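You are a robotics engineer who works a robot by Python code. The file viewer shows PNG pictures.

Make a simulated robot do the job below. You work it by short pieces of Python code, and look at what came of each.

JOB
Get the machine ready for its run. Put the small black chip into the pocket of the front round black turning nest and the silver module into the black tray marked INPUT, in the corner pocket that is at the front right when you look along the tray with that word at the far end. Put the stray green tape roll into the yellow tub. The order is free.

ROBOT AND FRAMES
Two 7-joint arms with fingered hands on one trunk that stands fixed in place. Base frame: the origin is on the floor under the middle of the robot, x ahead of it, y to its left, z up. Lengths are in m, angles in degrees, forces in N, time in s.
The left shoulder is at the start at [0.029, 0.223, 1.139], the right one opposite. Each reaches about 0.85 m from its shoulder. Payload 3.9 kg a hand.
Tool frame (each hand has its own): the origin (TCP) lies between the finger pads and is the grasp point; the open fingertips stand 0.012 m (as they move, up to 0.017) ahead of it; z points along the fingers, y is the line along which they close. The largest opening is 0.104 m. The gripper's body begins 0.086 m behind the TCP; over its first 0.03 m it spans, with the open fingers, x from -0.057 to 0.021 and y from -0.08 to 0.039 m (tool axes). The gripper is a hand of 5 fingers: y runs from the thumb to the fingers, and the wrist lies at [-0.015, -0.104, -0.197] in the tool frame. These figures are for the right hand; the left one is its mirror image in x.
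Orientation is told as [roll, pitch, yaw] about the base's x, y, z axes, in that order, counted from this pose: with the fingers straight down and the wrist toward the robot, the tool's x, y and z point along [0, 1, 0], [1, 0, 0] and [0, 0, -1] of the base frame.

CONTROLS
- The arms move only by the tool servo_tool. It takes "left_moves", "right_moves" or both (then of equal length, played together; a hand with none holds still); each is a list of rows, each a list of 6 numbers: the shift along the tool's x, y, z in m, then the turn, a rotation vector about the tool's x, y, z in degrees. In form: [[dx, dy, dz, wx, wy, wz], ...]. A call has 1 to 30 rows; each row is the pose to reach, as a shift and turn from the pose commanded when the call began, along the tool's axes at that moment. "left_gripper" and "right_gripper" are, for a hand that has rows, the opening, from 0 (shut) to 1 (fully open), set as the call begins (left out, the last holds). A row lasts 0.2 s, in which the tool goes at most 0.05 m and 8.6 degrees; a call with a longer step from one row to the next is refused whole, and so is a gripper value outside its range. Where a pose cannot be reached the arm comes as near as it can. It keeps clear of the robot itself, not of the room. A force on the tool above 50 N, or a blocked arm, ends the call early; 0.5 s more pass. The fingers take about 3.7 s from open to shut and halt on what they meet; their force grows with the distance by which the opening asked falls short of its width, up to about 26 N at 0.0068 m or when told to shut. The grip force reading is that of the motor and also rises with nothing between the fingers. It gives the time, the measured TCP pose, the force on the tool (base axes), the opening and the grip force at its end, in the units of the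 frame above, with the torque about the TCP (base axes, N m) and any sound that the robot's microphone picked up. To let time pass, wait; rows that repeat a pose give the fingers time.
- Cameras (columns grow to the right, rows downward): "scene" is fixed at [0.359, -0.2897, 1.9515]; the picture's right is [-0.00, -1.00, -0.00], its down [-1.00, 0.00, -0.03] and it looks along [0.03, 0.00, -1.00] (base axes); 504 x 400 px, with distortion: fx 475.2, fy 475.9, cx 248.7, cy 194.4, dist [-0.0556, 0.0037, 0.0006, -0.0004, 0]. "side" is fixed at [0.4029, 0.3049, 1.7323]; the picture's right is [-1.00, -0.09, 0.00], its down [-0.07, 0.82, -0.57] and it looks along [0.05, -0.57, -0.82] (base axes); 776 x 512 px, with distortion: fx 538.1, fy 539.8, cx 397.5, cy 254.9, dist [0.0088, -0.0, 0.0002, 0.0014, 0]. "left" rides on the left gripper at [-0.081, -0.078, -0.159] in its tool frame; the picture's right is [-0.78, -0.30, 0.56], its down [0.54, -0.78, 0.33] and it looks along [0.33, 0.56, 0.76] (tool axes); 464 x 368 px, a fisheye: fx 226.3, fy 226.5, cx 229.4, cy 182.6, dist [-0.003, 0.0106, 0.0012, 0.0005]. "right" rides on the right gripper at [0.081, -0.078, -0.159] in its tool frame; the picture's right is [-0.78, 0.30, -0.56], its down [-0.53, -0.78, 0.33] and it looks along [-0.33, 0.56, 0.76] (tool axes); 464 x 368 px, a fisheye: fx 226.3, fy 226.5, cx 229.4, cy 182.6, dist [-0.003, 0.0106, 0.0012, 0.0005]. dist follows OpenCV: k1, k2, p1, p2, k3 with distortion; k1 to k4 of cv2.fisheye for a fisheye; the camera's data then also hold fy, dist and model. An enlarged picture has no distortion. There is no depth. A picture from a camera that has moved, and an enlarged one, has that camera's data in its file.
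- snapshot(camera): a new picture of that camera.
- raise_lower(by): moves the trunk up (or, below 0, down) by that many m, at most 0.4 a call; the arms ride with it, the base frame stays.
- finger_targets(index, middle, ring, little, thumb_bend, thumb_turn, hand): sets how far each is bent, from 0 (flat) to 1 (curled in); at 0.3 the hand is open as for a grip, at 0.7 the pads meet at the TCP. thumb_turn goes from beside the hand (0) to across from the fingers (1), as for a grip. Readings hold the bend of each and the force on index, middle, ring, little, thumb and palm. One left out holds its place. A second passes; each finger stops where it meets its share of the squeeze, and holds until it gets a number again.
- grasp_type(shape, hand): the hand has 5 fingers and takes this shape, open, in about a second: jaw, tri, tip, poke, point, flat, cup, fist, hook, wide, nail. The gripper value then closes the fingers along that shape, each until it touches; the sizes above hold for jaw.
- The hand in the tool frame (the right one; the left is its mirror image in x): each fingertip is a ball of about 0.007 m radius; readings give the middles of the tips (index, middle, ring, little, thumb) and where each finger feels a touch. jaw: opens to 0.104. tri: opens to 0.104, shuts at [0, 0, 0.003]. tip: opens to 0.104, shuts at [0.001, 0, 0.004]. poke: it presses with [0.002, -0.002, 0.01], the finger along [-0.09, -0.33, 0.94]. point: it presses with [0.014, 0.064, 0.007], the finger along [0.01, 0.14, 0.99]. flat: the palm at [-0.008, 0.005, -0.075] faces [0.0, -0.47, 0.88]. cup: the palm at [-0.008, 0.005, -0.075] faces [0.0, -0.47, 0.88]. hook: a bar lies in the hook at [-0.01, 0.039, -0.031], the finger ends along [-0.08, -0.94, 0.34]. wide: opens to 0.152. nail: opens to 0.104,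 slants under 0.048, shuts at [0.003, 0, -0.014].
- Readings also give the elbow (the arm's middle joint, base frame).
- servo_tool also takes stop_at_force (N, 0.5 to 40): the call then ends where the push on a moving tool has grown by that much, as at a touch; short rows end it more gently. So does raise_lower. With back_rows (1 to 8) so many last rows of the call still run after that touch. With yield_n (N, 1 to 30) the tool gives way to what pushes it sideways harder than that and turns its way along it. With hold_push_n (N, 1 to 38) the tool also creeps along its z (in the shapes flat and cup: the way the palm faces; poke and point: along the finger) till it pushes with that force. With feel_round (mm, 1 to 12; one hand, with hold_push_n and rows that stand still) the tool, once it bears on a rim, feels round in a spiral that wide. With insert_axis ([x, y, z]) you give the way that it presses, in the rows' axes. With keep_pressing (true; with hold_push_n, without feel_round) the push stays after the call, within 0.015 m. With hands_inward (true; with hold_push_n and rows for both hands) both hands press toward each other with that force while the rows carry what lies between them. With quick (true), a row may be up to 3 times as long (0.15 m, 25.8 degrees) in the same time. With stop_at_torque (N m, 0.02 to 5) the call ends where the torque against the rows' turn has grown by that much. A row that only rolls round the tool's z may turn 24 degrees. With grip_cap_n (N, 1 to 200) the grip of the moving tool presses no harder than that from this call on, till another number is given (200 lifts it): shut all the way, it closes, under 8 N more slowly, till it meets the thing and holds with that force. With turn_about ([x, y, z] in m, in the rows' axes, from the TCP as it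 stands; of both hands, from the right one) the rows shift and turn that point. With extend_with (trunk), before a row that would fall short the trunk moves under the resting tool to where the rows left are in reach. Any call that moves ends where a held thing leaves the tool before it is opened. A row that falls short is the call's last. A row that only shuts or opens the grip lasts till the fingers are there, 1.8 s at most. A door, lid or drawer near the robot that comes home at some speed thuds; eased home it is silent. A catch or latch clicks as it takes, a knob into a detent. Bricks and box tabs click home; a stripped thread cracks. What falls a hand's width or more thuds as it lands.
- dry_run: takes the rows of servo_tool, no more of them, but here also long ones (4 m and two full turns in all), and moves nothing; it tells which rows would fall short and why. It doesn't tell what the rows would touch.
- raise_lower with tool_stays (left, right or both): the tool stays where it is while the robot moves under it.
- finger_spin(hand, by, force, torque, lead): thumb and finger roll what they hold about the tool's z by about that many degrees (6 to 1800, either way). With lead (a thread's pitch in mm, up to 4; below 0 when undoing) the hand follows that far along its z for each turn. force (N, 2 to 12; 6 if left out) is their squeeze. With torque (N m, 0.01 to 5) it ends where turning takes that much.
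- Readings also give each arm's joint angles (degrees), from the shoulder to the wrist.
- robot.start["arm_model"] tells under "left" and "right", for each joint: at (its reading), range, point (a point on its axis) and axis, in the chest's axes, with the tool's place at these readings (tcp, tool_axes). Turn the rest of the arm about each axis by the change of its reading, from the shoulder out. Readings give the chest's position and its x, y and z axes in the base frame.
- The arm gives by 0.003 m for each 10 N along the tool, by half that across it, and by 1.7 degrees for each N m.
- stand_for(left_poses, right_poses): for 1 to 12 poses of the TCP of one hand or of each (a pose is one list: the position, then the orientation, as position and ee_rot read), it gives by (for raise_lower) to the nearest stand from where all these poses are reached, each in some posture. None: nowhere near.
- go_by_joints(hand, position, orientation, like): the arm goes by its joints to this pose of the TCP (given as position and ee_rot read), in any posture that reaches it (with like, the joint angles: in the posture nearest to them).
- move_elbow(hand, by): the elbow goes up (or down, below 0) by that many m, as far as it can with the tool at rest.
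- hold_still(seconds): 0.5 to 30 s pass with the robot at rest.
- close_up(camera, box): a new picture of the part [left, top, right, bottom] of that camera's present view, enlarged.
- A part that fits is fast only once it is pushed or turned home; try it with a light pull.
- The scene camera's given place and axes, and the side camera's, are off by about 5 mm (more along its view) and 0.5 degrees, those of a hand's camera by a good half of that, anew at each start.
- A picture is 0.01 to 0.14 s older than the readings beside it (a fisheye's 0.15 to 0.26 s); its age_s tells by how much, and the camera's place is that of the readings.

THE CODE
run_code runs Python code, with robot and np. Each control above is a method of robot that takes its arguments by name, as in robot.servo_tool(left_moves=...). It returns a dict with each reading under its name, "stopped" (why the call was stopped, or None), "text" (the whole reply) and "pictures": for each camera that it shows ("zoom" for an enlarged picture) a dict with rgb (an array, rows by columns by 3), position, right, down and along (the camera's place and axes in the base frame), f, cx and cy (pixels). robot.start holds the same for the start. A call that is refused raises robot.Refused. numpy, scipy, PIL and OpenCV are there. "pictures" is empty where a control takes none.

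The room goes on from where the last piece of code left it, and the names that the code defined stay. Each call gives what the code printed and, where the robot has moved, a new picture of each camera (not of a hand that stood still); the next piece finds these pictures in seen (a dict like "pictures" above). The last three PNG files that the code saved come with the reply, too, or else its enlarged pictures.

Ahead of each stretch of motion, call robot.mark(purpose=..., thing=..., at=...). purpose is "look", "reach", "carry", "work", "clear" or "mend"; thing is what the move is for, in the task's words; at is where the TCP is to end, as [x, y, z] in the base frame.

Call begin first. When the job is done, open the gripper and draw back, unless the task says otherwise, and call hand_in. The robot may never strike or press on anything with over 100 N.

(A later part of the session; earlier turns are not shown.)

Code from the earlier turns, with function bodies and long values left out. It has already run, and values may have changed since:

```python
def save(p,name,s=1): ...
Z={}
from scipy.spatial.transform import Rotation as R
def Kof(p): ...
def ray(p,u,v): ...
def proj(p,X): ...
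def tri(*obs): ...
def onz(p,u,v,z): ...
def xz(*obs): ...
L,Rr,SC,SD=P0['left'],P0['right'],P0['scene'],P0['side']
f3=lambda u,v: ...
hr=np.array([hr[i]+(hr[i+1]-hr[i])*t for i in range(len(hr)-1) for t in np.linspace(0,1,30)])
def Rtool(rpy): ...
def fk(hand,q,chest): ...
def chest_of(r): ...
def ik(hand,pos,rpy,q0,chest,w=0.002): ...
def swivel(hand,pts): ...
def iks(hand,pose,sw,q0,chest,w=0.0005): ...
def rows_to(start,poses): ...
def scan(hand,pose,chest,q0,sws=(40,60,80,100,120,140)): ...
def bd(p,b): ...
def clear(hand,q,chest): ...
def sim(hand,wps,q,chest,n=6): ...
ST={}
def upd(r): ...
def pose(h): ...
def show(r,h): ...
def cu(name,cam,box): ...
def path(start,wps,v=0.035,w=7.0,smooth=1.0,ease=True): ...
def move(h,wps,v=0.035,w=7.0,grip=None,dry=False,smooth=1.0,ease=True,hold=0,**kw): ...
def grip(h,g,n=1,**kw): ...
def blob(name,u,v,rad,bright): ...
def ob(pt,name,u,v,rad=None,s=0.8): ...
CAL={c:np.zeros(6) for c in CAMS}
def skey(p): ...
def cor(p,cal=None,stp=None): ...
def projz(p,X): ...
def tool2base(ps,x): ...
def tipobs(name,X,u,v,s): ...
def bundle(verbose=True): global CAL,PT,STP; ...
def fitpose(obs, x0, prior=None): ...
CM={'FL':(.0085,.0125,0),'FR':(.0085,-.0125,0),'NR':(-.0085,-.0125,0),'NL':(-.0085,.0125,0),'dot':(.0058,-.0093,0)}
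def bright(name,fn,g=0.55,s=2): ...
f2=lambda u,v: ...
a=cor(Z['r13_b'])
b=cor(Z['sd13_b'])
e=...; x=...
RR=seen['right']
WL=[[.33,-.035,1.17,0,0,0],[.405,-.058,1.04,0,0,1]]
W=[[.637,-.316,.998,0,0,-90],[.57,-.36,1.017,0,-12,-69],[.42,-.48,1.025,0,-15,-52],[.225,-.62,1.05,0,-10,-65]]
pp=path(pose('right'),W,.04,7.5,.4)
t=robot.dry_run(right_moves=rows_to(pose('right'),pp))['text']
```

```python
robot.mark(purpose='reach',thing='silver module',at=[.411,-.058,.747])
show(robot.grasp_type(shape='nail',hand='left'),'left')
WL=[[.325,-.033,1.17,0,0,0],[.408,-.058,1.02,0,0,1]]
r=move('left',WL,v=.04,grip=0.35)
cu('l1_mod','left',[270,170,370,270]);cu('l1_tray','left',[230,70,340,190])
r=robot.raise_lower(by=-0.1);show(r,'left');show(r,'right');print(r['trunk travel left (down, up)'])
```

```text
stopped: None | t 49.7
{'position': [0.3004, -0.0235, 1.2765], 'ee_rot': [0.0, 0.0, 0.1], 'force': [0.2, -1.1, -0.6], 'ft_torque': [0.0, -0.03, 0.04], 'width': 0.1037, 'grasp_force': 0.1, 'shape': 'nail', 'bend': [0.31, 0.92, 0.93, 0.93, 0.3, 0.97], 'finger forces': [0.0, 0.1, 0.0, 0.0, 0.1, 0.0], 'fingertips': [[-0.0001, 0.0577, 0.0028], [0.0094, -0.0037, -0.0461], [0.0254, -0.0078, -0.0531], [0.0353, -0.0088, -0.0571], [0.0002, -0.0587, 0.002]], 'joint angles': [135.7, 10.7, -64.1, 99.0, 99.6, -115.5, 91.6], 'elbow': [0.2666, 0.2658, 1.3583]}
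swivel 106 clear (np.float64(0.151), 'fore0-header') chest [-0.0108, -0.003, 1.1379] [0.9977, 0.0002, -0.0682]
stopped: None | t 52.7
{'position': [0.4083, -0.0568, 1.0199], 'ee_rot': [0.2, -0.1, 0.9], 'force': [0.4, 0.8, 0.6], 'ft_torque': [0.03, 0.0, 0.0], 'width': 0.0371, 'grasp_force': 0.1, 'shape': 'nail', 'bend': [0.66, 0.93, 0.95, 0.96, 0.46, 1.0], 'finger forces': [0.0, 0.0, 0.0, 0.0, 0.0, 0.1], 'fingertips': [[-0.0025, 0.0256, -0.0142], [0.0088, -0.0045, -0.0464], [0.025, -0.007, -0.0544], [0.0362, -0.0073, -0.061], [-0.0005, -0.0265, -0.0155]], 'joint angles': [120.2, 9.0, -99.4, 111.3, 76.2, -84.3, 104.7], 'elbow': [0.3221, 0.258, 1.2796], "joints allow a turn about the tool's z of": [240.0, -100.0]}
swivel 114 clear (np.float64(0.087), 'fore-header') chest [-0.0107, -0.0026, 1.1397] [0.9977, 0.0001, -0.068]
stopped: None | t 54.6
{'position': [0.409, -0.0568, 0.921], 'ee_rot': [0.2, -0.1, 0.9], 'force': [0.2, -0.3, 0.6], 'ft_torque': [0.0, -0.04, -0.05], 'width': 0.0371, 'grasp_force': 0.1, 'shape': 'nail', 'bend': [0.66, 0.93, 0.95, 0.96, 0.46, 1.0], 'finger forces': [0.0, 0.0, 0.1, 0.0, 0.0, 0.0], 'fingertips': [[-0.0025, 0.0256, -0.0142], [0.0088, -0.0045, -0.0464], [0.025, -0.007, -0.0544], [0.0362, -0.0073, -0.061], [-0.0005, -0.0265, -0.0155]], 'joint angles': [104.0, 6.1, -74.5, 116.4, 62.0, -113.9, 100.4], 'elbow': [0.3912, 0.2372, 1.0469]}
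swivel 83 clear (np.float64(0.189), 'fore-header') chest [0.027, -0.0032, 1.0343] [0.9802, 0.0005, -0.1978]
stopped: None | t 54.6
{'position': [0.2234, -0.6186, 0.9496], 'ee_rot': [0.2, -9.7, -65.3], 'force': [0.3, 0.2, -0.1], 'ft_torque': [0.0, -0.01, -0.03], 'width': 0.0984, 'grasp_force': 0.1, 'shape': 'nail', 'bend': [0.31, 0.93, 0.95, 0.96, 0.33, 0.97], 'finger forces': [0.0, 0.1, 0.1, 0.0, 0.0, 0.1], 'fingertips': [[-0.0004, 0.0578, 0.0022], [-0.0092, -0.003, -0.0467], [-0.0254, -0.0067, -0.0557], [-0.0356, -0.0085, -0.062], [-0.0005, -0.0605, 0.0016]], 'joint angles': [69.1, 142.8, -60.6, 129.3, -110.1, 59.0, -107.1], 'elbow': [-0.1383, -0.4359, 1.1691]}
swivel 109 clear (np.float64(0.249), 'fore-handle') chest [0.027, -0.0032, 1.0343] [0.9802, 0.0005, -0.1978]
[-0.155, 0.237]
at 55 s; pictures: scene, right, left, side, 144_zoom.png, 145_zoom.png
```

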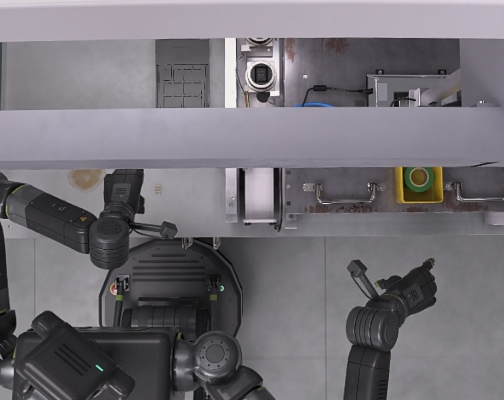

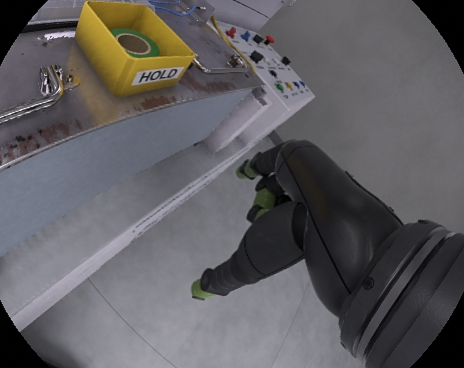

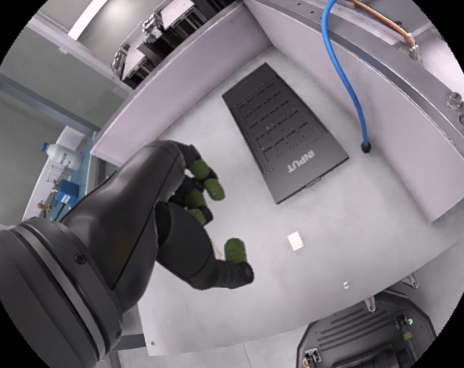

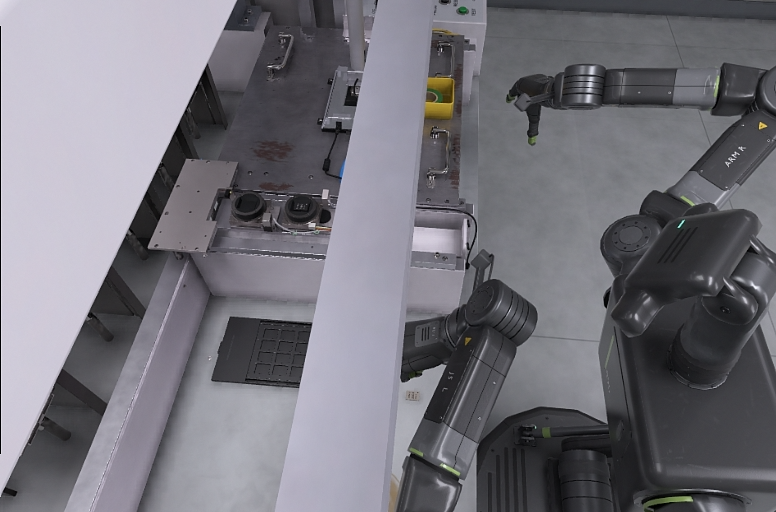

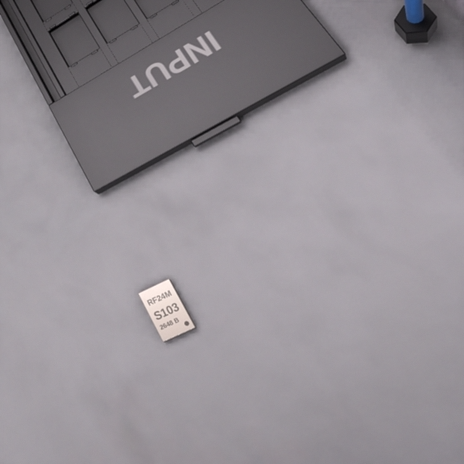

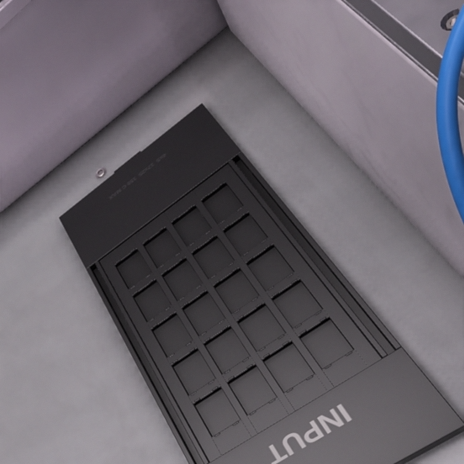

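```python
WL=[[.411,-.058,.77,0,0,1],[.411,-.058,.746,0,0,1],[.411,-.058,.785,0,0,1],[.55,-.07,.79,0,0,1],[.703,-.082,.78,0,0,1],[.703,-.082,.752,0,0,1],[.71,-.086,.752,0,0,1]]
print(robot.dry_run(left_moves=rows_to(pose('left'),WL))['text'])
sim('left',[pose('left')]+WL,ST['left_joint angles'],chest_of(ST));
cu('l2_mod','left',[265,190,355,295]);cu('l2_tray','left',[212,55,312,155]);cu('l2_tips','left',[180,165,270,265])
```

```text
every row is in reach
left fingertips at the last pose, as now bent (base frame): [[0.735, -0.088, 0.764], [0.705, -0.078, 0.797], [0.702, -0.062, 0.805], [0.7, -0.051, 0.811], [0.683, -0.088, 0.765]]
[ 0.411 -0.058  0.77   0.     0.     1.   ] [  91.    8.  -93.  117.   43. -103.  106.] err 0.0 sw 84 [0.39 0.25 0.97] (np.float64(0.193), 'fore-channel')
[ 0.411 -0.058  0.746  0.     0.     1.   ] [  89.    8.  -95.  116.   40. -101.  107.] err 0.0 sw 84 [0.39 0.25 0.95] (np.float64(0.191), 'fore-deck')
[ 0.411 -0.058  0.785  0.     0.     1.   ] [  92.    8.  -91.  118.   45. -104.  105.] err 0.0 sw 84 [0.39 0.25 0.97] (np.float64(0.192), 'fore-channel')
[ 0.55 -0.07  0.79  0.    0.    1.  ] [ 95.   7. -89.  91.  46. -87.  86.] err 0.0 sw 85 [0.39 0.24 0.99] (np.float64(0.149), 'fore-hose')
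[ 0.703 -0.082  0.78   0.     0.     1.   ] [ 95. -10. -86.  38.  52. -65.  57.] err 0.0 sw 83 [0.38 0.14 0.99] (np.float64(0.136), 'fore-hose')
[ 0.703 -0.082  0.752  0.     0.     1.   ] [ 92. -11. -87.  36.  51. -62.  57.] err 0.0 sw 83 [0.38 0.14 0.98] (np.float64(0.136), 'fore-hose')
[ 0.71  -0.086  0.752  0.     0.     1.   ] [ 92. -14. -87.  30.  51. -61.  54.] err 0.0 sw 82 [0.38 0.12 0.98] (np.float64(0.133), 'fore-hose')
at 55 s; pictures: scene, side, 149_zoom.png, 150_zoom.png, 151_zoom.png
```

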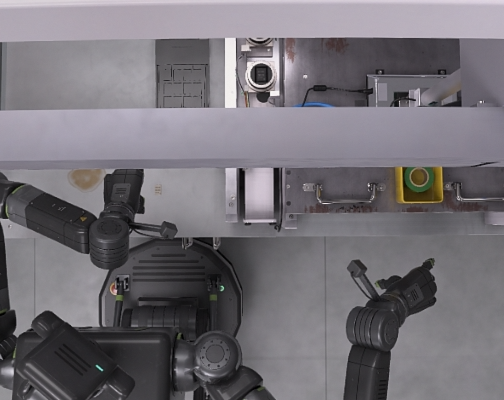

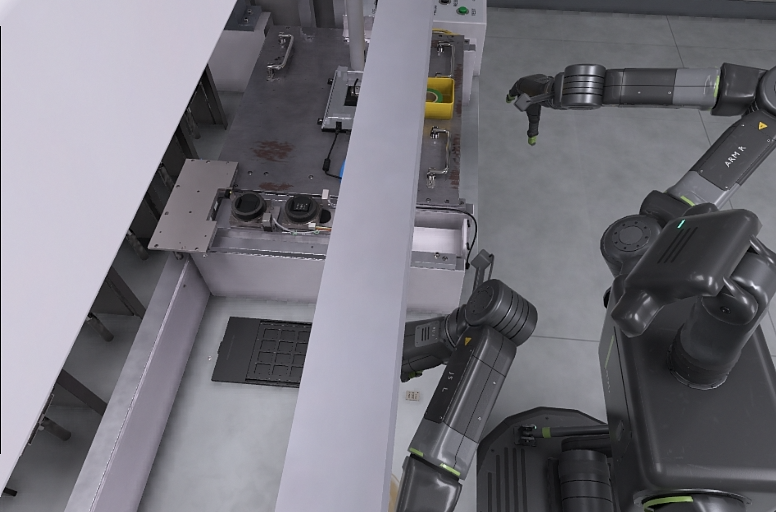

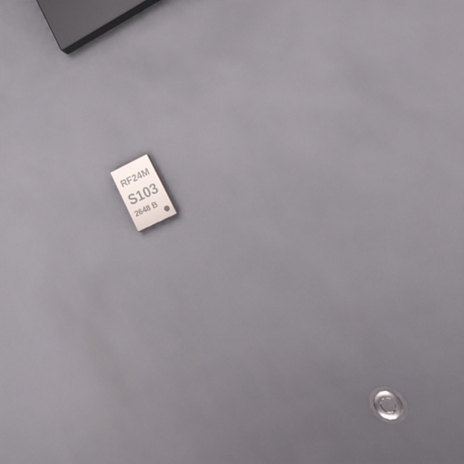

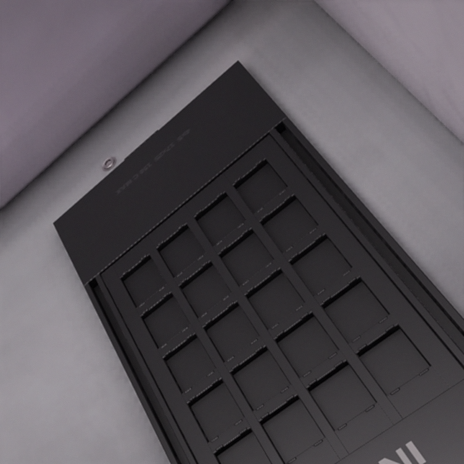

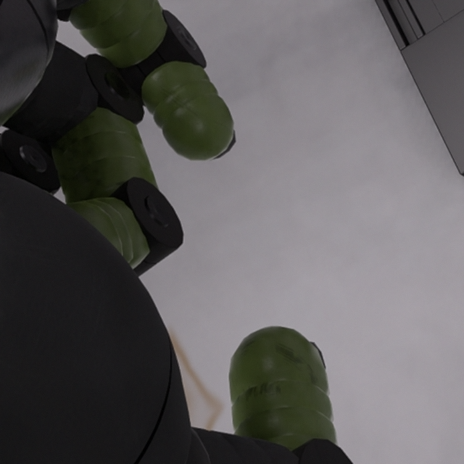

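```python
tips=tool2base(pose('left'),np.array(ST['left_fingertips'])[[0,4]]);print(proj(Z['l2_tips'],tips))
tipobs('l2_tips',tips[0],198,123.5,3);tipobs('l2_tips',tips[1],278,374,3)
print(onz(Z['sc_mod2'],283,296,.757),onz(Z['sc_mod'],161,272.5,.757))
ob('mdot','l1_mod',187,323.5,4.5);ob('mdot','l2_mod',167,208.5,5.5);ob('screw','l2_mod',388,404,s=2)
ob('tFL','l1_tray',58.5,217);ob('tFR','l1_tray',202.5,103);ob('tFL','l2_tray',52.5,223);ob('tFR','l2_tray',238.5,60.5);ob('tNL','l1_mod',97,189.5,s=1.5);ob('tNL','l2_mod',62,49,s=1.5)
bundle()
a=cor(Z['sc_mod2']);c=np.array([onz(a,*p,.757) for p in [(198.5,166.5),(297.5,165.5),(299,314.5),(200.5,315.5)]]);d=c[0]+c[1]-c[2]-c[3]
MC=c.mean(0)+PT['mdot']-onz(a,283,296,.757);print(MC,np.degrees(np.arctan2(d[1],d[0])),PT['mdot']-MC)
r=move('left',[[MC[0]+.0005,MC[1]+.0022,.757,0,0,.8]],v=.03)
cu('l3_mod','left',[190,170,275,255]);cu('sd_l3','side',[375,360,455,425])
```

```text
[[196.55119605 119.07193766]
 [264.83774032 372.45796243]]
[ 0.3973 -0.0656  0.757 ] [ 0.3974 -0.0656  0.757 ]
scene [-1.75  0.09  1.66  0.11  0.11  0.35] +- [2.34 1.97 2.19 0.1  0.12 0.12]
side [-1.46 -5.14  2.39 -0.22 -0.01  0.06] +- [2.31 3.08 1.88 0.17 0.13 0.1 ]
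left [-1.43 -0.66  0.64 -0.09  0.09  0.25] +- [0.72 0.69 1.07 0.14 0.14 0.14]
right [ 0.07 -0.63  2.05 -0.29 -0.09 -0.23] +- [0.45 0.48 0.89 0.11 0.12 0.12]
left [ 0.2229 -0.1049  1.4337] [-0.01  0.1  -0.37  0.02  0.01 -0.01]
left [ 0.3299 -0.1391  1.0801] [ 0.19 -0.59  1.35  0.02  0.05  0.05]
left [ 0.3311 -0.14    1.1779] [-0.1   0.48 -0.54 -0.1  -0.02 -0.  ]
right [ 0.2505 -0.2069  1.4298] [ 0.2   0.18  0.03 -0.13  0.14  0.  ]
right [ 0.3266 -0.0579  1.1893] [-0.09 -0.03  1.55 -0.08  0.06 -0.09]
right [0.337  0.0809 0.9325] [-0.8  -0.17 -0.02  0.02 -0.13  0.03]
right [0.362  0.0006 0.9692] [ 1.32 -1.06 -2.04  0.06 -0.01 -0.07]
right [ 0.3638 -0.0018  0.9276] [-0.39  1.53  0.64 -0.06  0.01 -0.08]
right [ 0.7179 -0.2387  1.1276] [-0.29 -0.07 -1.    0.01  0.04 -0.02]
right [ 0.7189 -0.2371  1.1463] [ 0.45  0.29  0.51 -0.   -0.12  0.19]
cFL [0.4312 0.018  0.7567] [0.6 0.6 0.8]
cFR [ 0.4321 -0.0069  0.7567] [0.6 0.6 0.7]
cNL [0.4144 0.0175 0.7564] [0.6 0.6 0.8]
cNR [ 0.4151 -0.0075  0.7568] [0.6 0.6 0.9]
cdot [ 0.4293 -0.0038  0.7568] [0.5 0.6 0.6]
h11 [ 0.633  -0.3209  0.9982] [0.6 0.7 0.9]
h13 [ 0.63   -0.3229  0.9739] [0.6 0.7 0.9]
mdot [ 0.4009 -0.0664  0.7569] [0.5 0.5 0.7]
nFL [ 0.6568 -0.303   0.9757] [0.6 0.7 0.9]
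nFR [ 0.6567 -0.3307  0.9754] [0.6 0.7 0.9]
nNL [ 0.6225 -0.3031  0.9758] [0.6 0.6 0.9]
nNR [ 0.6226 -0.3309  0.9758] [0.6 0.7 0.9]
sFL [ 0.658  -0.2988  0.9763] [0.6 0.7 0.9]
sFR [ 0.6581 -0.3348  0.9761] [0.7 0.7 0.9]
sNL [ 0.6211 -0.2993  0.9763] [0.6 0.6 0.9]
sNR [ 0.6216 -0.3351  0.9762] [0.6 0.7 0.9]
screw [ 0.3201 -0.1009  0.7544] [0.6 0.6 1.4]
tFL [ 0.7922 -0.0547  0.7615] [0.9 0.9 1. ]
tFR [ 0.7932 -0.1901  0.7614] [0.9 0.9 1. ]
tNL [ 0.4785 -0.0575  0.7594] [0.8 0.6 1.3]
cost 63.48440645415342 [('nFR', 'sd_nest2', array([-0.5,  2.2])), ('h11', 'r11_b', array([-2. ,  1.6])), ('h11', 'sd11_b', array([ 0.7, -7.4]))] [array([-0.4, -0.6]), array([0.3, 0.2]), array([ 0.1, -0.1]), np.float64(0.4), array([ 1.4, -0.8]), array([-1.6,  0.5])]
[ 0.41027536 -0.06067346  0.75694785] 0.7973053040988577 [-0.009375 -0.005775  0.      ]
stopped: None | t 56.5
{'position': [0.4103, -0.0585, 0.7553], 'ee_rot': [0.3, -0.1, 0.9], 'force': [0.3, -0.1, -0.4], 'ft_torque': [0.02, -0.01, 0.01], 'width': 0.0371, 'grasp_force': 0.0, 'shape': 'nail', 'bend': [0.66, 0.93, 0.95, 0.96, 0.46, 1.0], 'finger forces': [0.1, 0.0, 0.1, 0.0, 0.0, 0.0], 'fingertips': [[-0.0025, 0.0256, -0.0142], [0.0088, -0.0045, -0.0464], [0.025, -0.007, -0.0544], [0.0362, -0.0073, -0.061], [-0.0005, -0.0265, -0.0155]], 'joint angles': [97.9, 6.6, -101.7, 116.5, 47.3, -95.4, 113.0], 'elbow': [0.3918, 0.243, 1.0019], "joints allow a turn about the tool's z of": [80.0, -70.0]}
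swivel 94 clear (np.float64(0.192), 'fore-channel') chest [0.0268, -0.0028, 1.0362] [0.9804, 0.0004, -0.197]
at 57 s; pictures: scene, left, side, 154_zoom.png, 155_zoom.png
```

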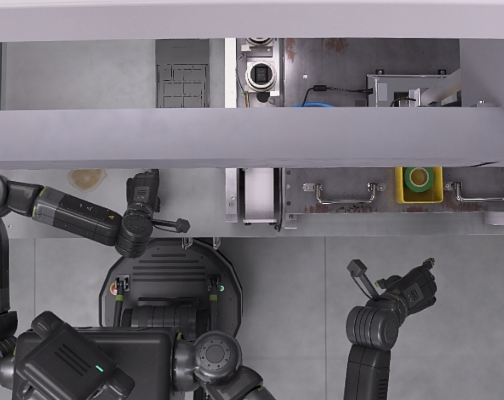

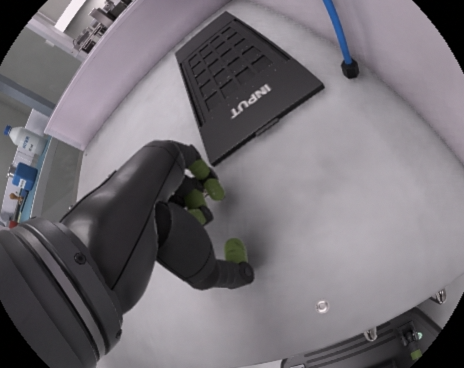

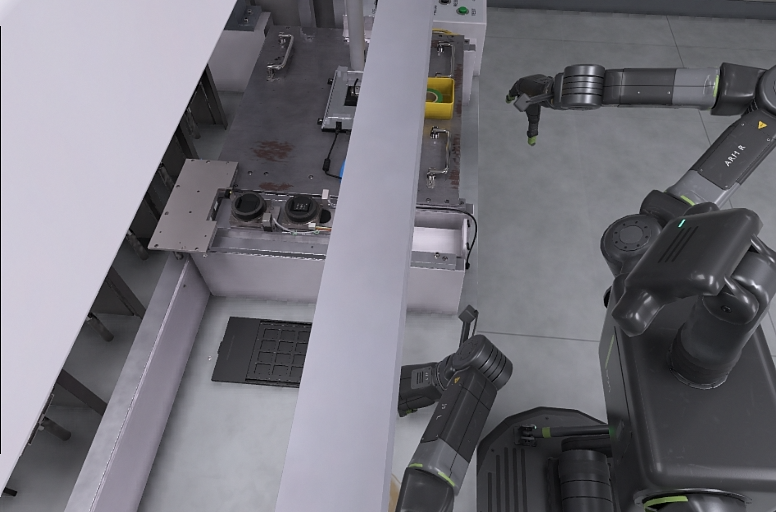

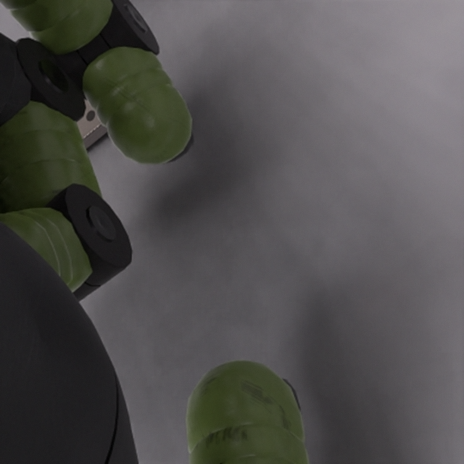

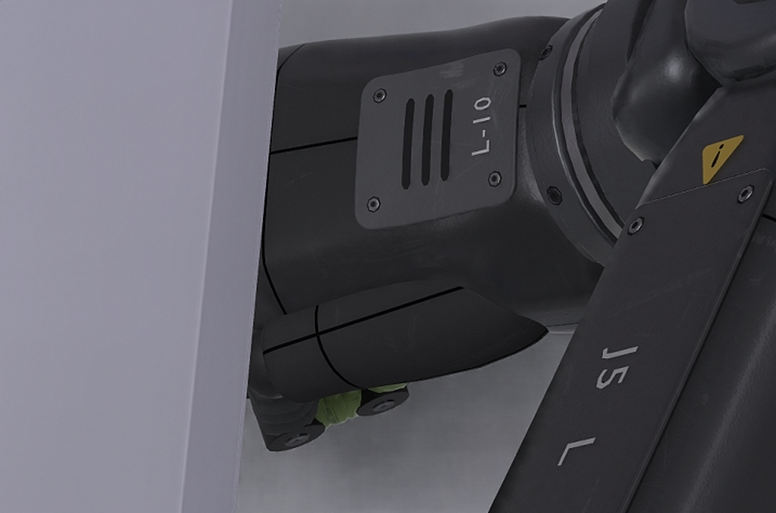

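```python
print(r['text'][-400:])
a=cor(Z['l3_mod'],CAL,{});print('dot',onz(a,90,116,.757),'expected at',proj(a,PT['mdot']))
sl=dict(seen['left']);sl['cam']='left';print('screw',proj(cor(sl,CAL,{}),PT['screw']),'tray NL',proj(cor(sl,CAL,{}),PT['tNL']))
cu('l3_b','left',[180,160,240,220]);cu('sc_l3','scene',[115,150,195,215]);cu('sd_l3b','side',[370,340,470,440])
bright('l3_b','a.png');bright('sc_l3','b.png',s=1);bright('sd_l3b','c.png',s=1)
```

```text
[-0.0356, -0.0085, -0.062], [-0.0005, -0.0605, 0.0016]]
right_joint angles: [69.1, 142.6, -60.8, 129.4, -110.4, 59.2, -106.8]
right_elbow: [-0.1377, -0.4337, 1.1727]
left joints allow a turn about the tool's z of: [80.0, -70.0]
trunk travel left (down, up): [-0.155, 0.237]
chest position: [0.0268, -0.0028, 1.0362]
chest axes: [[0.9804, 0.0004, -0.197], [0.0, 1.0, 0.0021], [0.197, -0.0021, 0.9804]]
dot [ 0.4546 -0.0407  0.757 ] expected at [[291.61869001 310.47048691]]
screw [[323.07538238 306.70519525]] tray NL [[210.92580043 163.53507162]]
at 57 s; pictures: a.png, b.png, c.png
```

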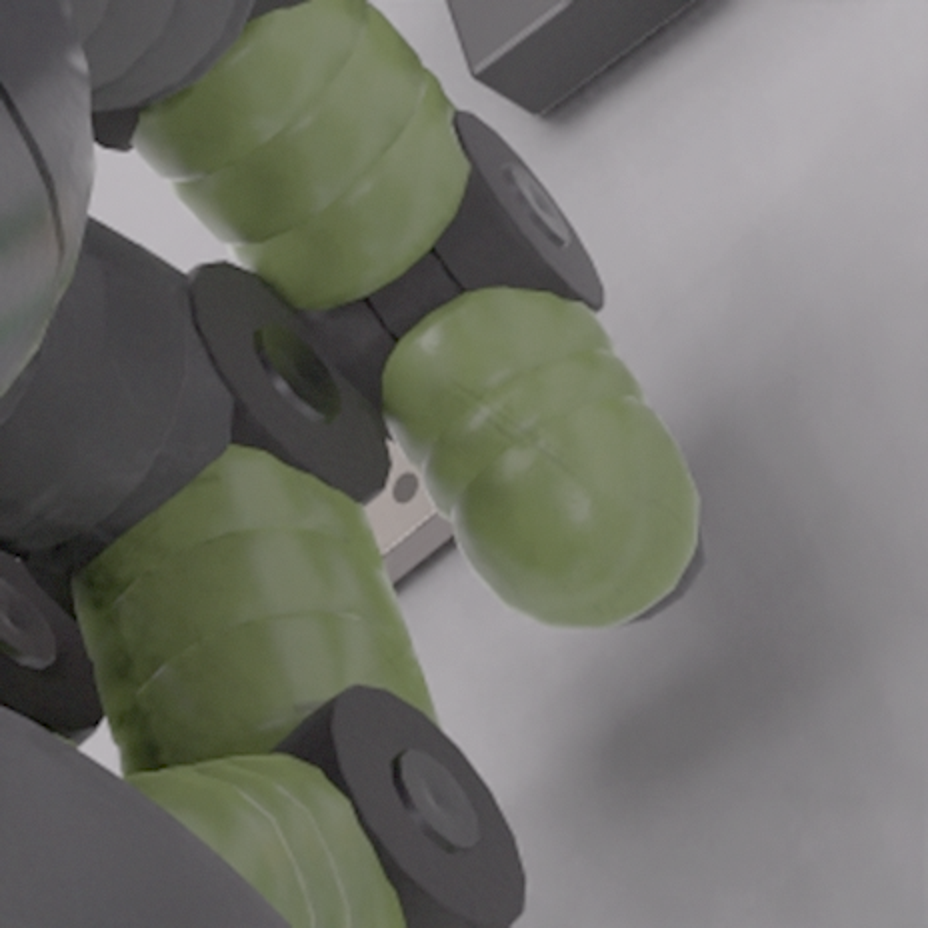

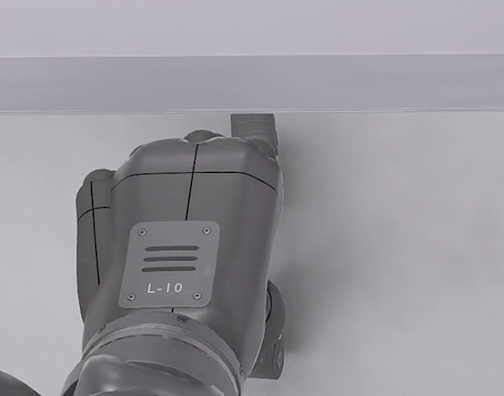

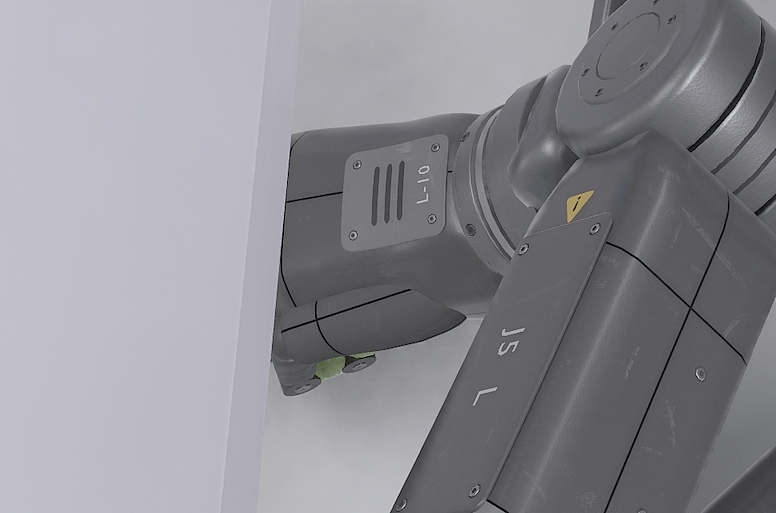

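```python
a=cor(Z['l3_b'],CAL,{});dot=onz(a,*f2(406,487),.757);e1=onz(a,*f2(385,556),.757);e2=onz(a,*f2(438,514),.757);d=e1-e2;th=np.degrees(np.arctan2(d[1],d[0]))-90
MC=dot+R.from_euler('z',th,degrees=True).apply([.0093,.0057,0]);print(dot,th,MC)
th_=float(np.clip(th,-12,12))
robot.mark(purpose='reach',thing='silver module',at=[float(MC[0]),float(MC[1]+.002),.747])
ps=pose('left')
r=move('left',[[ps[0]+.012,ps[1]+.006,.764,0,0,1+(th_-1)*.25],[MC[0]+.0005,MC[1]+.002,.763,0,0,th_]],v=.02,smooth=.3)
cu('l4_mod','left',[195,170,280,255]);cu('sd_l4','side',[375,375,455,440])
```

```text
[ 0.4547 -0.0409  0.757 ] 4.8645144377606755 [ 0.46348314 -0.03443189  0.757     ]
stopped: None | t 58.6
{'position': [0.4638, -0.0323, 0.7626], 'ee_rot': [-0.2, 0.3, 4.8], 'force': [0.7, 0.0, 0.7], 'ft_torque': [-0.02, -0.04, 0.01], 'width': 0.0371, 'grasp_force': 0.2, 'shape': 'nail', 'bend': [0.66, 0.93, 0.95, 0.96, 0.46, 1.0], 'finger forces': [0.0, 0.0, 0.0, 0.1, 0.0, 0.1], 'fingertips': [[-0.0025, 0.0256, -0.0142], [0.0088, -0.0045, -0.0464], [0.025, -0.007, -0.0544], [0.0362, -0.0073, -0.061], [-0.0005, -0.0265, -0.0155]], 'joint angles': [99.5, 12.2, -100.6, 111.5, 48.9, -90.7, 107.6], 'elbow': [0.3903, 0.275, 1.0126], "joints allow a turn about the tool's z of": [250.0, -80.0]}
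swivel 95 clear (np.float64(0.207), 'fore-hose') chest [0.0277, -0.0018, 1.0354] [0.9802, 0.0004, -0.1981]
at 59 s; pictures: scene, left, side, 161_zoom.png, 162_zoom.png
```

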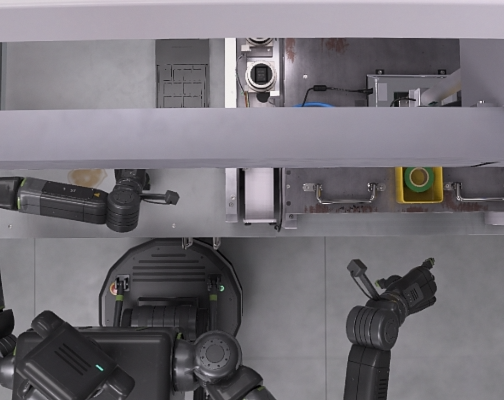

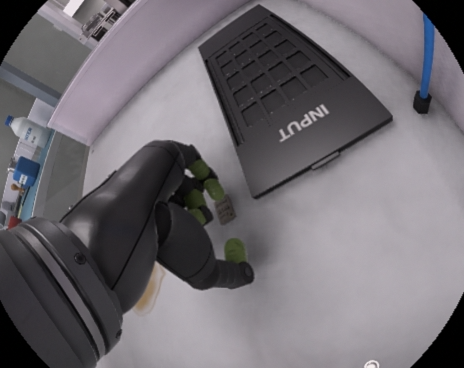

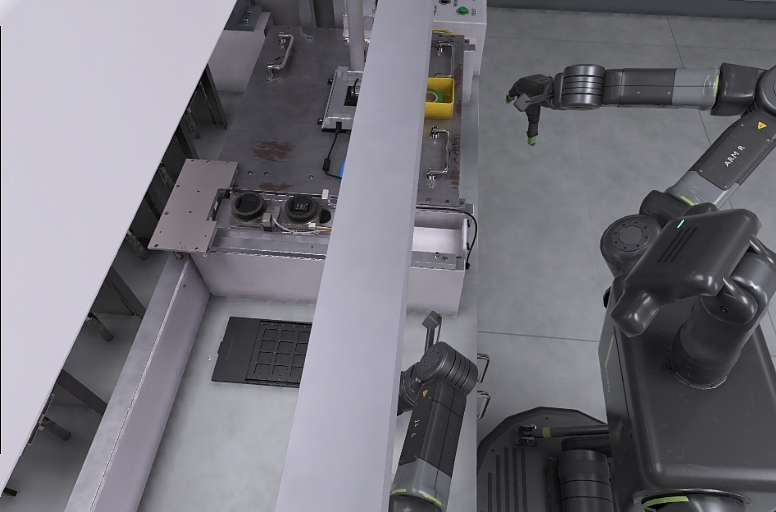

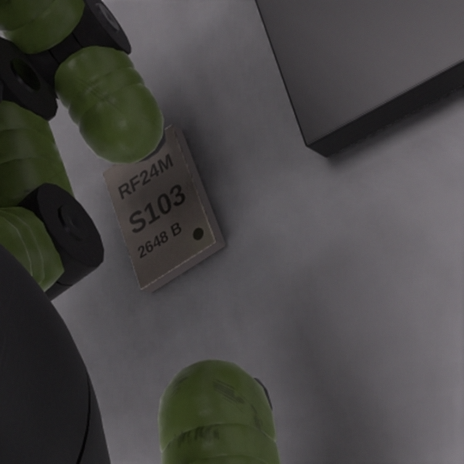

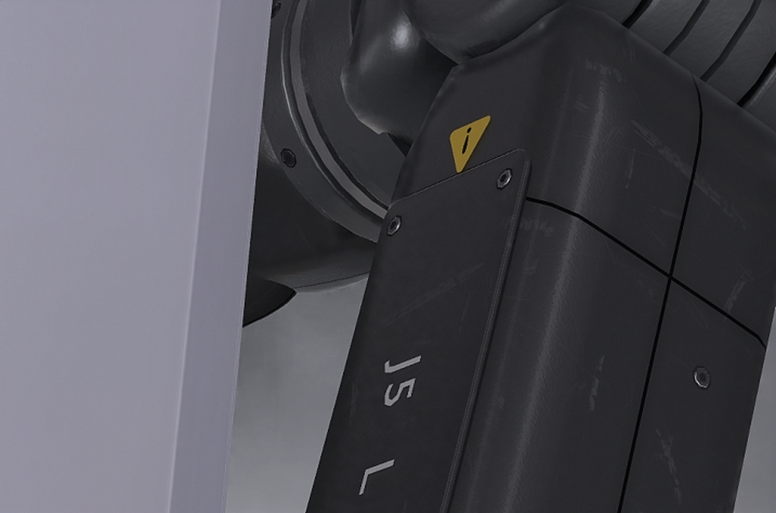

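```python
a=cor(Z['l4_mod'],CAL,{})
for z in (.755,.757,.759):
    c=np.array([onz(a,*p,z) for p in [(103,173),(172.5,125),(217,241),(141,288)]]);d=c[0]+c[1]-c[2]-c[3];e=c[0]+c[3]-c[1]-c[2]
    print(z,c.mean(0),np.linalg.norm(d)/2,np.linalg.norm(e)/2,np.degrees(np.arctan2(d[1],d[0])),np.degrees(np.arctan2(e[1],e[0]))-90)
ps=pose('left');tips=tool2base(ps,np.array(ST['left_fingertips'])[[0,4]]);print(tips,proj(a,tips))
t0=onz(a,120.5,120,tips[0,2]);t1=onz(a,215.5,416,tips[1,2]);print(t0,t1,(t0+t1)/2,np.degrees(np.arctan2(*(t0-t1)[[1,0]])))
print('tray NL',onz(a,306,146,.7597),PT['tNL'])
bright('l4_mod','a.png')
```

```text
0.755 [ 0.48635  -0.021575  0.755   ] 0.0250202418053863 0.01721547269173867 5.619448605890154 4.998572417468353
0.757 [ 0.48525  -0.022725  0.757   ] 0.024811539653959432 0.017016242240870925 5.4348586092115765 5.0572485325590435
0.759 [ 0.48415  -0.023825  0.759   ] 0.02441336724010021 0.01681703005884214 5.523772427619192 5.117314849972644
[[ 0.48958905 -0.03259347  0.7766744 ]
 [ 0.43751149 -0.03495497  0.77824019]] [[130.29305185 128.4886422 ]
 [215.34415799 431.43526115]]
[ 0.492  -0.0312  0.7767] [ 0.4395 -0.0356  0.7782] [ 0.46575 -0.0334   0.77745] 4.79073616199456
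tray NL [ 0.4803 -0.0545  0.7597] [ 0.47851396 -0.05749493  0.75937758]
at 59 s; pictures: a.png
```

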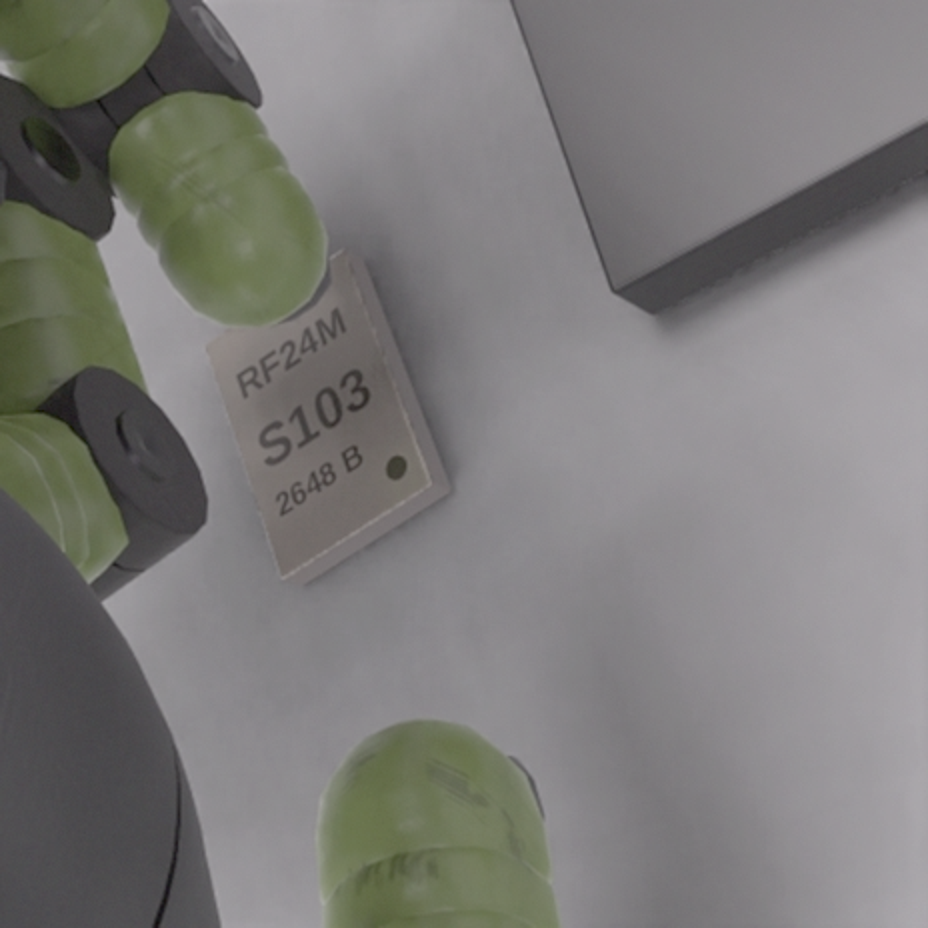

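```python
ps=pose('left');T=[ps[0]+.0197,ps[1]+.011]
robot.mark(purpose='reach',thing='silver module',at=[float(T[0]),float(T[1]),.747])
r=move('left',[[T[0]-.002,T[1]-.001,.758,0,0,5.2],[T[0],T[1],.752,0,0,5.2]],v=.012,smooth=.3)
cu('l5_mod','left',[195,170,280,255]);bright('l5_mod','a.png')
```

```text
stopped: None | t 59.9
{'position': [0.4838, -0.0228, 0.7527], 'ee_rot': [-0.2, -0.1, 5.3], 'force': [-0.8, -0.6, 0.3], 'ft_torque': [0.04, -0.01, -0.05], 'width': 0.0371, 'grasp_force': 0.1, 'shape': 'nail', 'bend': [0.66, 0.93, 0.95, 0.96, 0.46, 1.0], 'finger forces': [0.0, 0.0, 0.1, 0.1, 0.0, 0.1], 'fingertips': [[-0.0025, 0.0256, -0.0142], [0.0088, -0.0045, -0.0464], [0.025, -0.007, -0.0544], [0.0362, -0.0073, -0.061], [-0.0005, -0.0265, -0.0155]], 'joint angles': [98.5, 13.8, -101.4, 109.0, 46.9, -88.2, 105.6], 'elbow': [0.391, 0.2835, 1.0065], "joints allow a turn about the tool's z of": [70.0, -90.0]}
swivel 95 clear (np.float64(0.198), 'fore-deck') chest [0.0277, -0.0017, 1.0354] [0.9802, 0.0004, -0.1982]
at 60 s; pictures: scene, left, side, a.png
```

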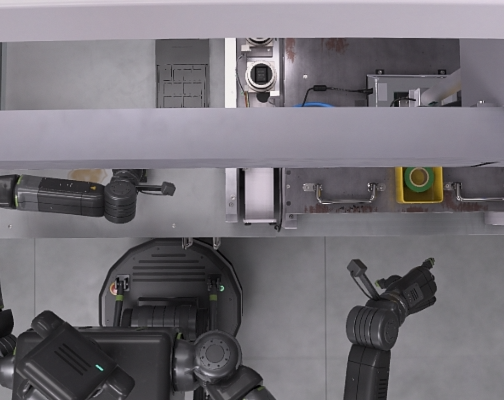

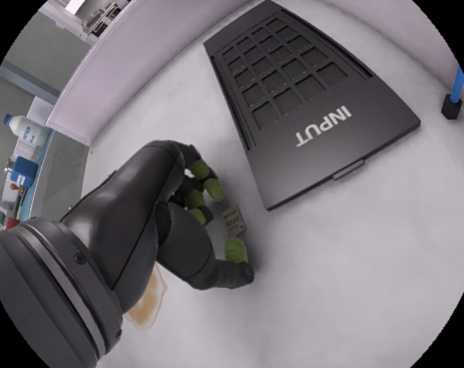

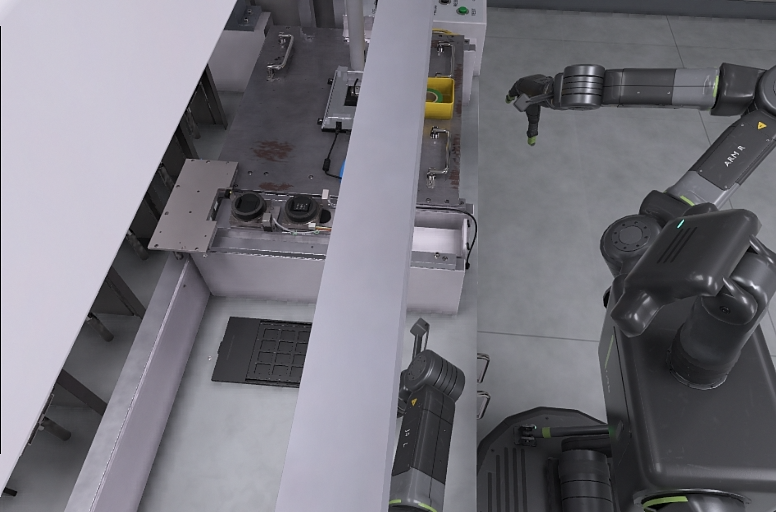

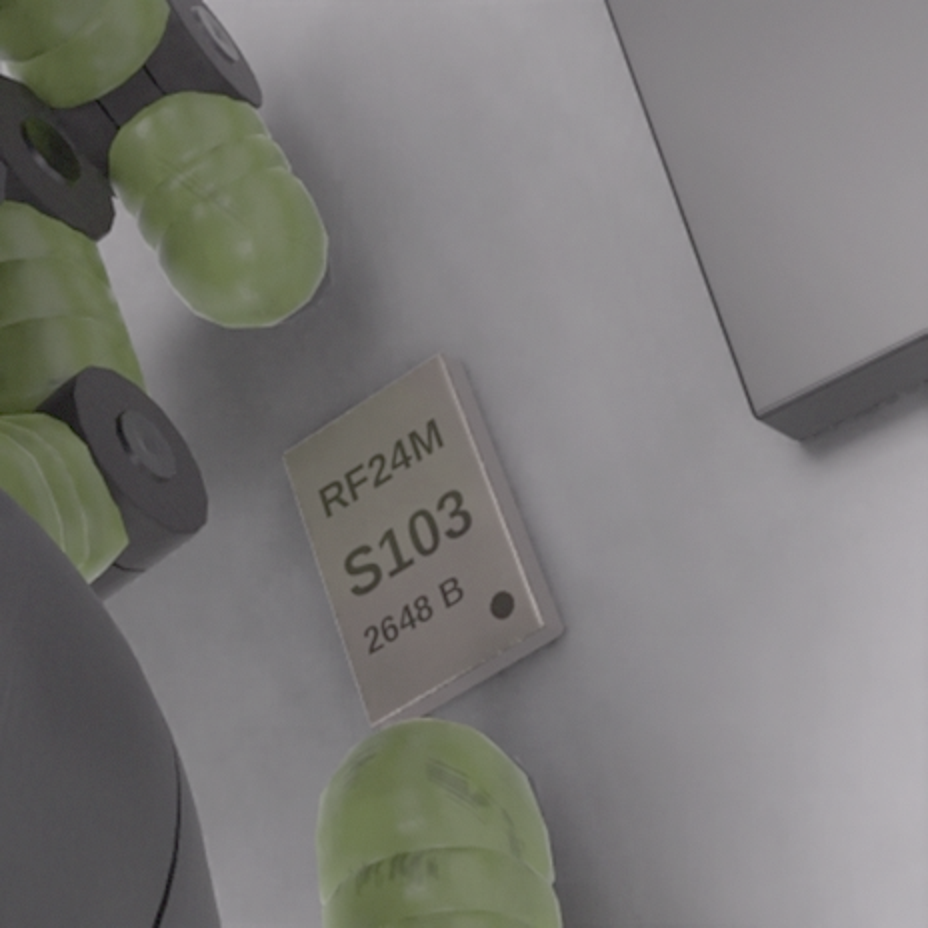

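```python
a=cor(Z['l5_mod'],CAL,{})
for z in (.755,.757,.759):
    c=np.array([onz(a,*f2(*p),z) for p in [(283,455),(441,354),(545,626),(371,726)]]);d=c[0]+c[1]-c[2]-c[3];e=c[0]+c[3]-c[1]-c[2]
    print(z,c.mean(0),np.linalg.norm(d)/2,np.linalg.norm(e)/2,np.degrees(np.arctan2(d[1],d[0])),np.degrees(np.arctan2(e[1],e[0]))-90)
ps=pose('left');tips=tool2base(ps,np.array(ST['left_fingertips'])[[0,4]])
t0=onz(a,120.5,120,tips[0,2]);t1=onz(a,215.5,416,tips[1,2]);print(t0,t1,(t0+t1)/2,np.degrees(np.arctan2(*(t0-t1)[[1,0]])))
print('tray NL',onz(a,*f2(756,418),.7616),onz(a,*f2(799,440),.754))
```

```text
0.755 [ 0.485275 -0.0249    0.755   ] 0.025055787754528894 0.01696209008347733 5.266889656202003 4.903900356731185
0.757 [ 0.48435 -0.02595  0.757  ] 0.024707286374670973 0.016767229944149982 5.341394674311769 5.132554439872877
0.759 [ 0.483425 -0.02705   0.759   ] 0.02435882796852103 0.016563589586801524 5.418031446547068 5.022181934255158
[ 0.51   -0.0232  0.767 ] [ 0.4583 -0.0281  0.7682] [ 0.48415 -0.02565  0.7676 ] 5.414181517297332
tray NL [ 0.4785 -0.0582  0.7616] [ 0.4787 -0.0582  0.754 ]
at 60 s; pictures: none, as the robot has not moved
```

```python
r=robot.servo_tool(left_moves=[[0]*6]*6,hold_push_n=3);show(r,'left')
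if r['left_position'][2]>0.741 and max(r['left_force'][2],r.get('left_mean force',[0,0,0])[2])>1.0:
    r=grip('left',0.0,n=7,grip_cap_n=5,hold_push_n=3)
    cu('l6_mod','left',[195,170,280,255]);bright('l6_mod','a.png')
    if 0.016<r['left_width']<0.026 and r['left_grasp_force']>3.5:
        robot.mark(purpose='carry',thing='silver module',at=[.702,-.083,.754])
        r=robot.servo_tool(left_moves=[[0,0,-.008*i,0,0,0] for i in range(1,5)]);show(r,'left')
        cu('l7_mod','left',[195,170,280,255]);bright('l7_mod','b.png')
```

```text
stopped: None | t 61.2
{'position': [0.4834, -0.0218, 0.747], 'ee_rot': [-0.3, -0.2, 5.3], 'force': [0.0, -0.3, 3.4], 'mean force': [0.28, -0.01, 0.79], 'ft_torque': [-0.01, -0.05, 0.0], 'width': 0.0377, 'grasp_force': 0.0, 'shape': 'nail', 'bend': [0.67, 0.93, 0.95, 0.96, 0.46, 1.0], 'finger forces': [2.9, 0.0, 0.0, 0.1, 0.0, 0.0], 'fingertips': [[-0.0025, 0.0256, -0.0142], [0.0088, -0.0045, -0.0464], [0.025, -0.007, -0.0544], [0.0362, -0.0073, -0.061], [-0.0005, -0.0265, -0.0155]], 'touch': [[-0.005, 0.0219, -0.0074], None, None, None, None], 'joint angles': [98.0, 13.9, -101.8, 108.9, 46.1, -87.9, 105.8], 'elbow': [0.3888, 0.2821, 1.0061], "joints allow a turn about the tool's z of": [70.0, -90.0]}
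swivel 95 clear (np.float64(0.193), 'fore-deck') chest [0.0275, -0.0017, 1.0355] [0.9802, 0.0004, -0.1979]
stopped: None | t 63.6
{'position': [0.483, -0.0222, 0.7493], 'ee_rot': [-0.3, -0.1, 5.3], 'force': [-0.4, 0.3, 2.4], 'mean force': [-0.78, 0.18, 3.37], 'ft_torque': [-0.02, 0.03, 0.04], 'width': 0.0192, 'grasp_force': 4.9, 'shape': 'nail', 'bend': [0.72, 1.0, 1.0, 1.0, 0.5, 1.0], 'finger forces': [6.4, 0.0, 0.0, 0.1, 6.2, 0.1], 'fingertips': [[-0.0037, 0.0177, -0.0129], [0.0085, -0.003, -0.0574], [0.0248, -0.0059, -0.0641], [0.0372, -0.006, -0.0697], [-0.0013, -0.0186, -0.0152]], 'touch': [[-0.0013, 0.0122, -0.0084], None, None, None, [0.0006, -0.0128, -0.0084]], 'joint angles': [98.0, 13.8, -101.6, 108.9, 46.4, -88.1, 105.7], 'elbow': [0.3893, 0.2826, 1.0064], "joints allow a turn about the tool's z of": [70.0, -90.0]}
swivel 95 clear (np.float64(0.194), 'fore-deck') chest [0.0274, -0.0016, 1.0354] [0.9802, 0.0004, -0.1979]
stopped: None | t 64.9
{'position': [0.4819, -0.0218, 0.7777], 'ee_rot': [-0.2, -0.1, 5.3], 'force': [0.2, -0.4, -0.4], 'ft_torque': [-0.01, -0.01, 0.01], 'width': 0.0187, 'grasp_force': 5.0, 'shape': 'nail', 'bend': [0.72, 1.0, 1.0, 1.0, 0.5, 1.0], 'finger forces': [4.9, 0.0, 0.0, 0.0, 4.8, 0.0], 'fingertips': [[-0.0037, 0.0177, -0.0129], [0.0085, -0.003, -0.0574], [0.0248, -0.0059, -0.0641], [0.0372, -0.006, -0.0697], [-0.0023, -0.0187, -0.0135]], 'touch': [[0.0006, 0.0116, -0.0077], None, None, None, [0.0013, -0.0127, -0.006]], 'joint angles': [100.5, 14.5, -98.5, 110.3, 49.8, -90.4, 104.0], 'elbow': [0.389, 0.2868, 1.0213], "joints allow a turn about the tool's z of": [240.0, -90.0]}
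swivel 95 clear (np.float64(0.208), 'fore-hose') chest [0.0276, -0.0017, 1.0354] [0.9802, 0.0004, -0.1981]
at 65 s; pictures: scene, left, side, a.png, b.png
```

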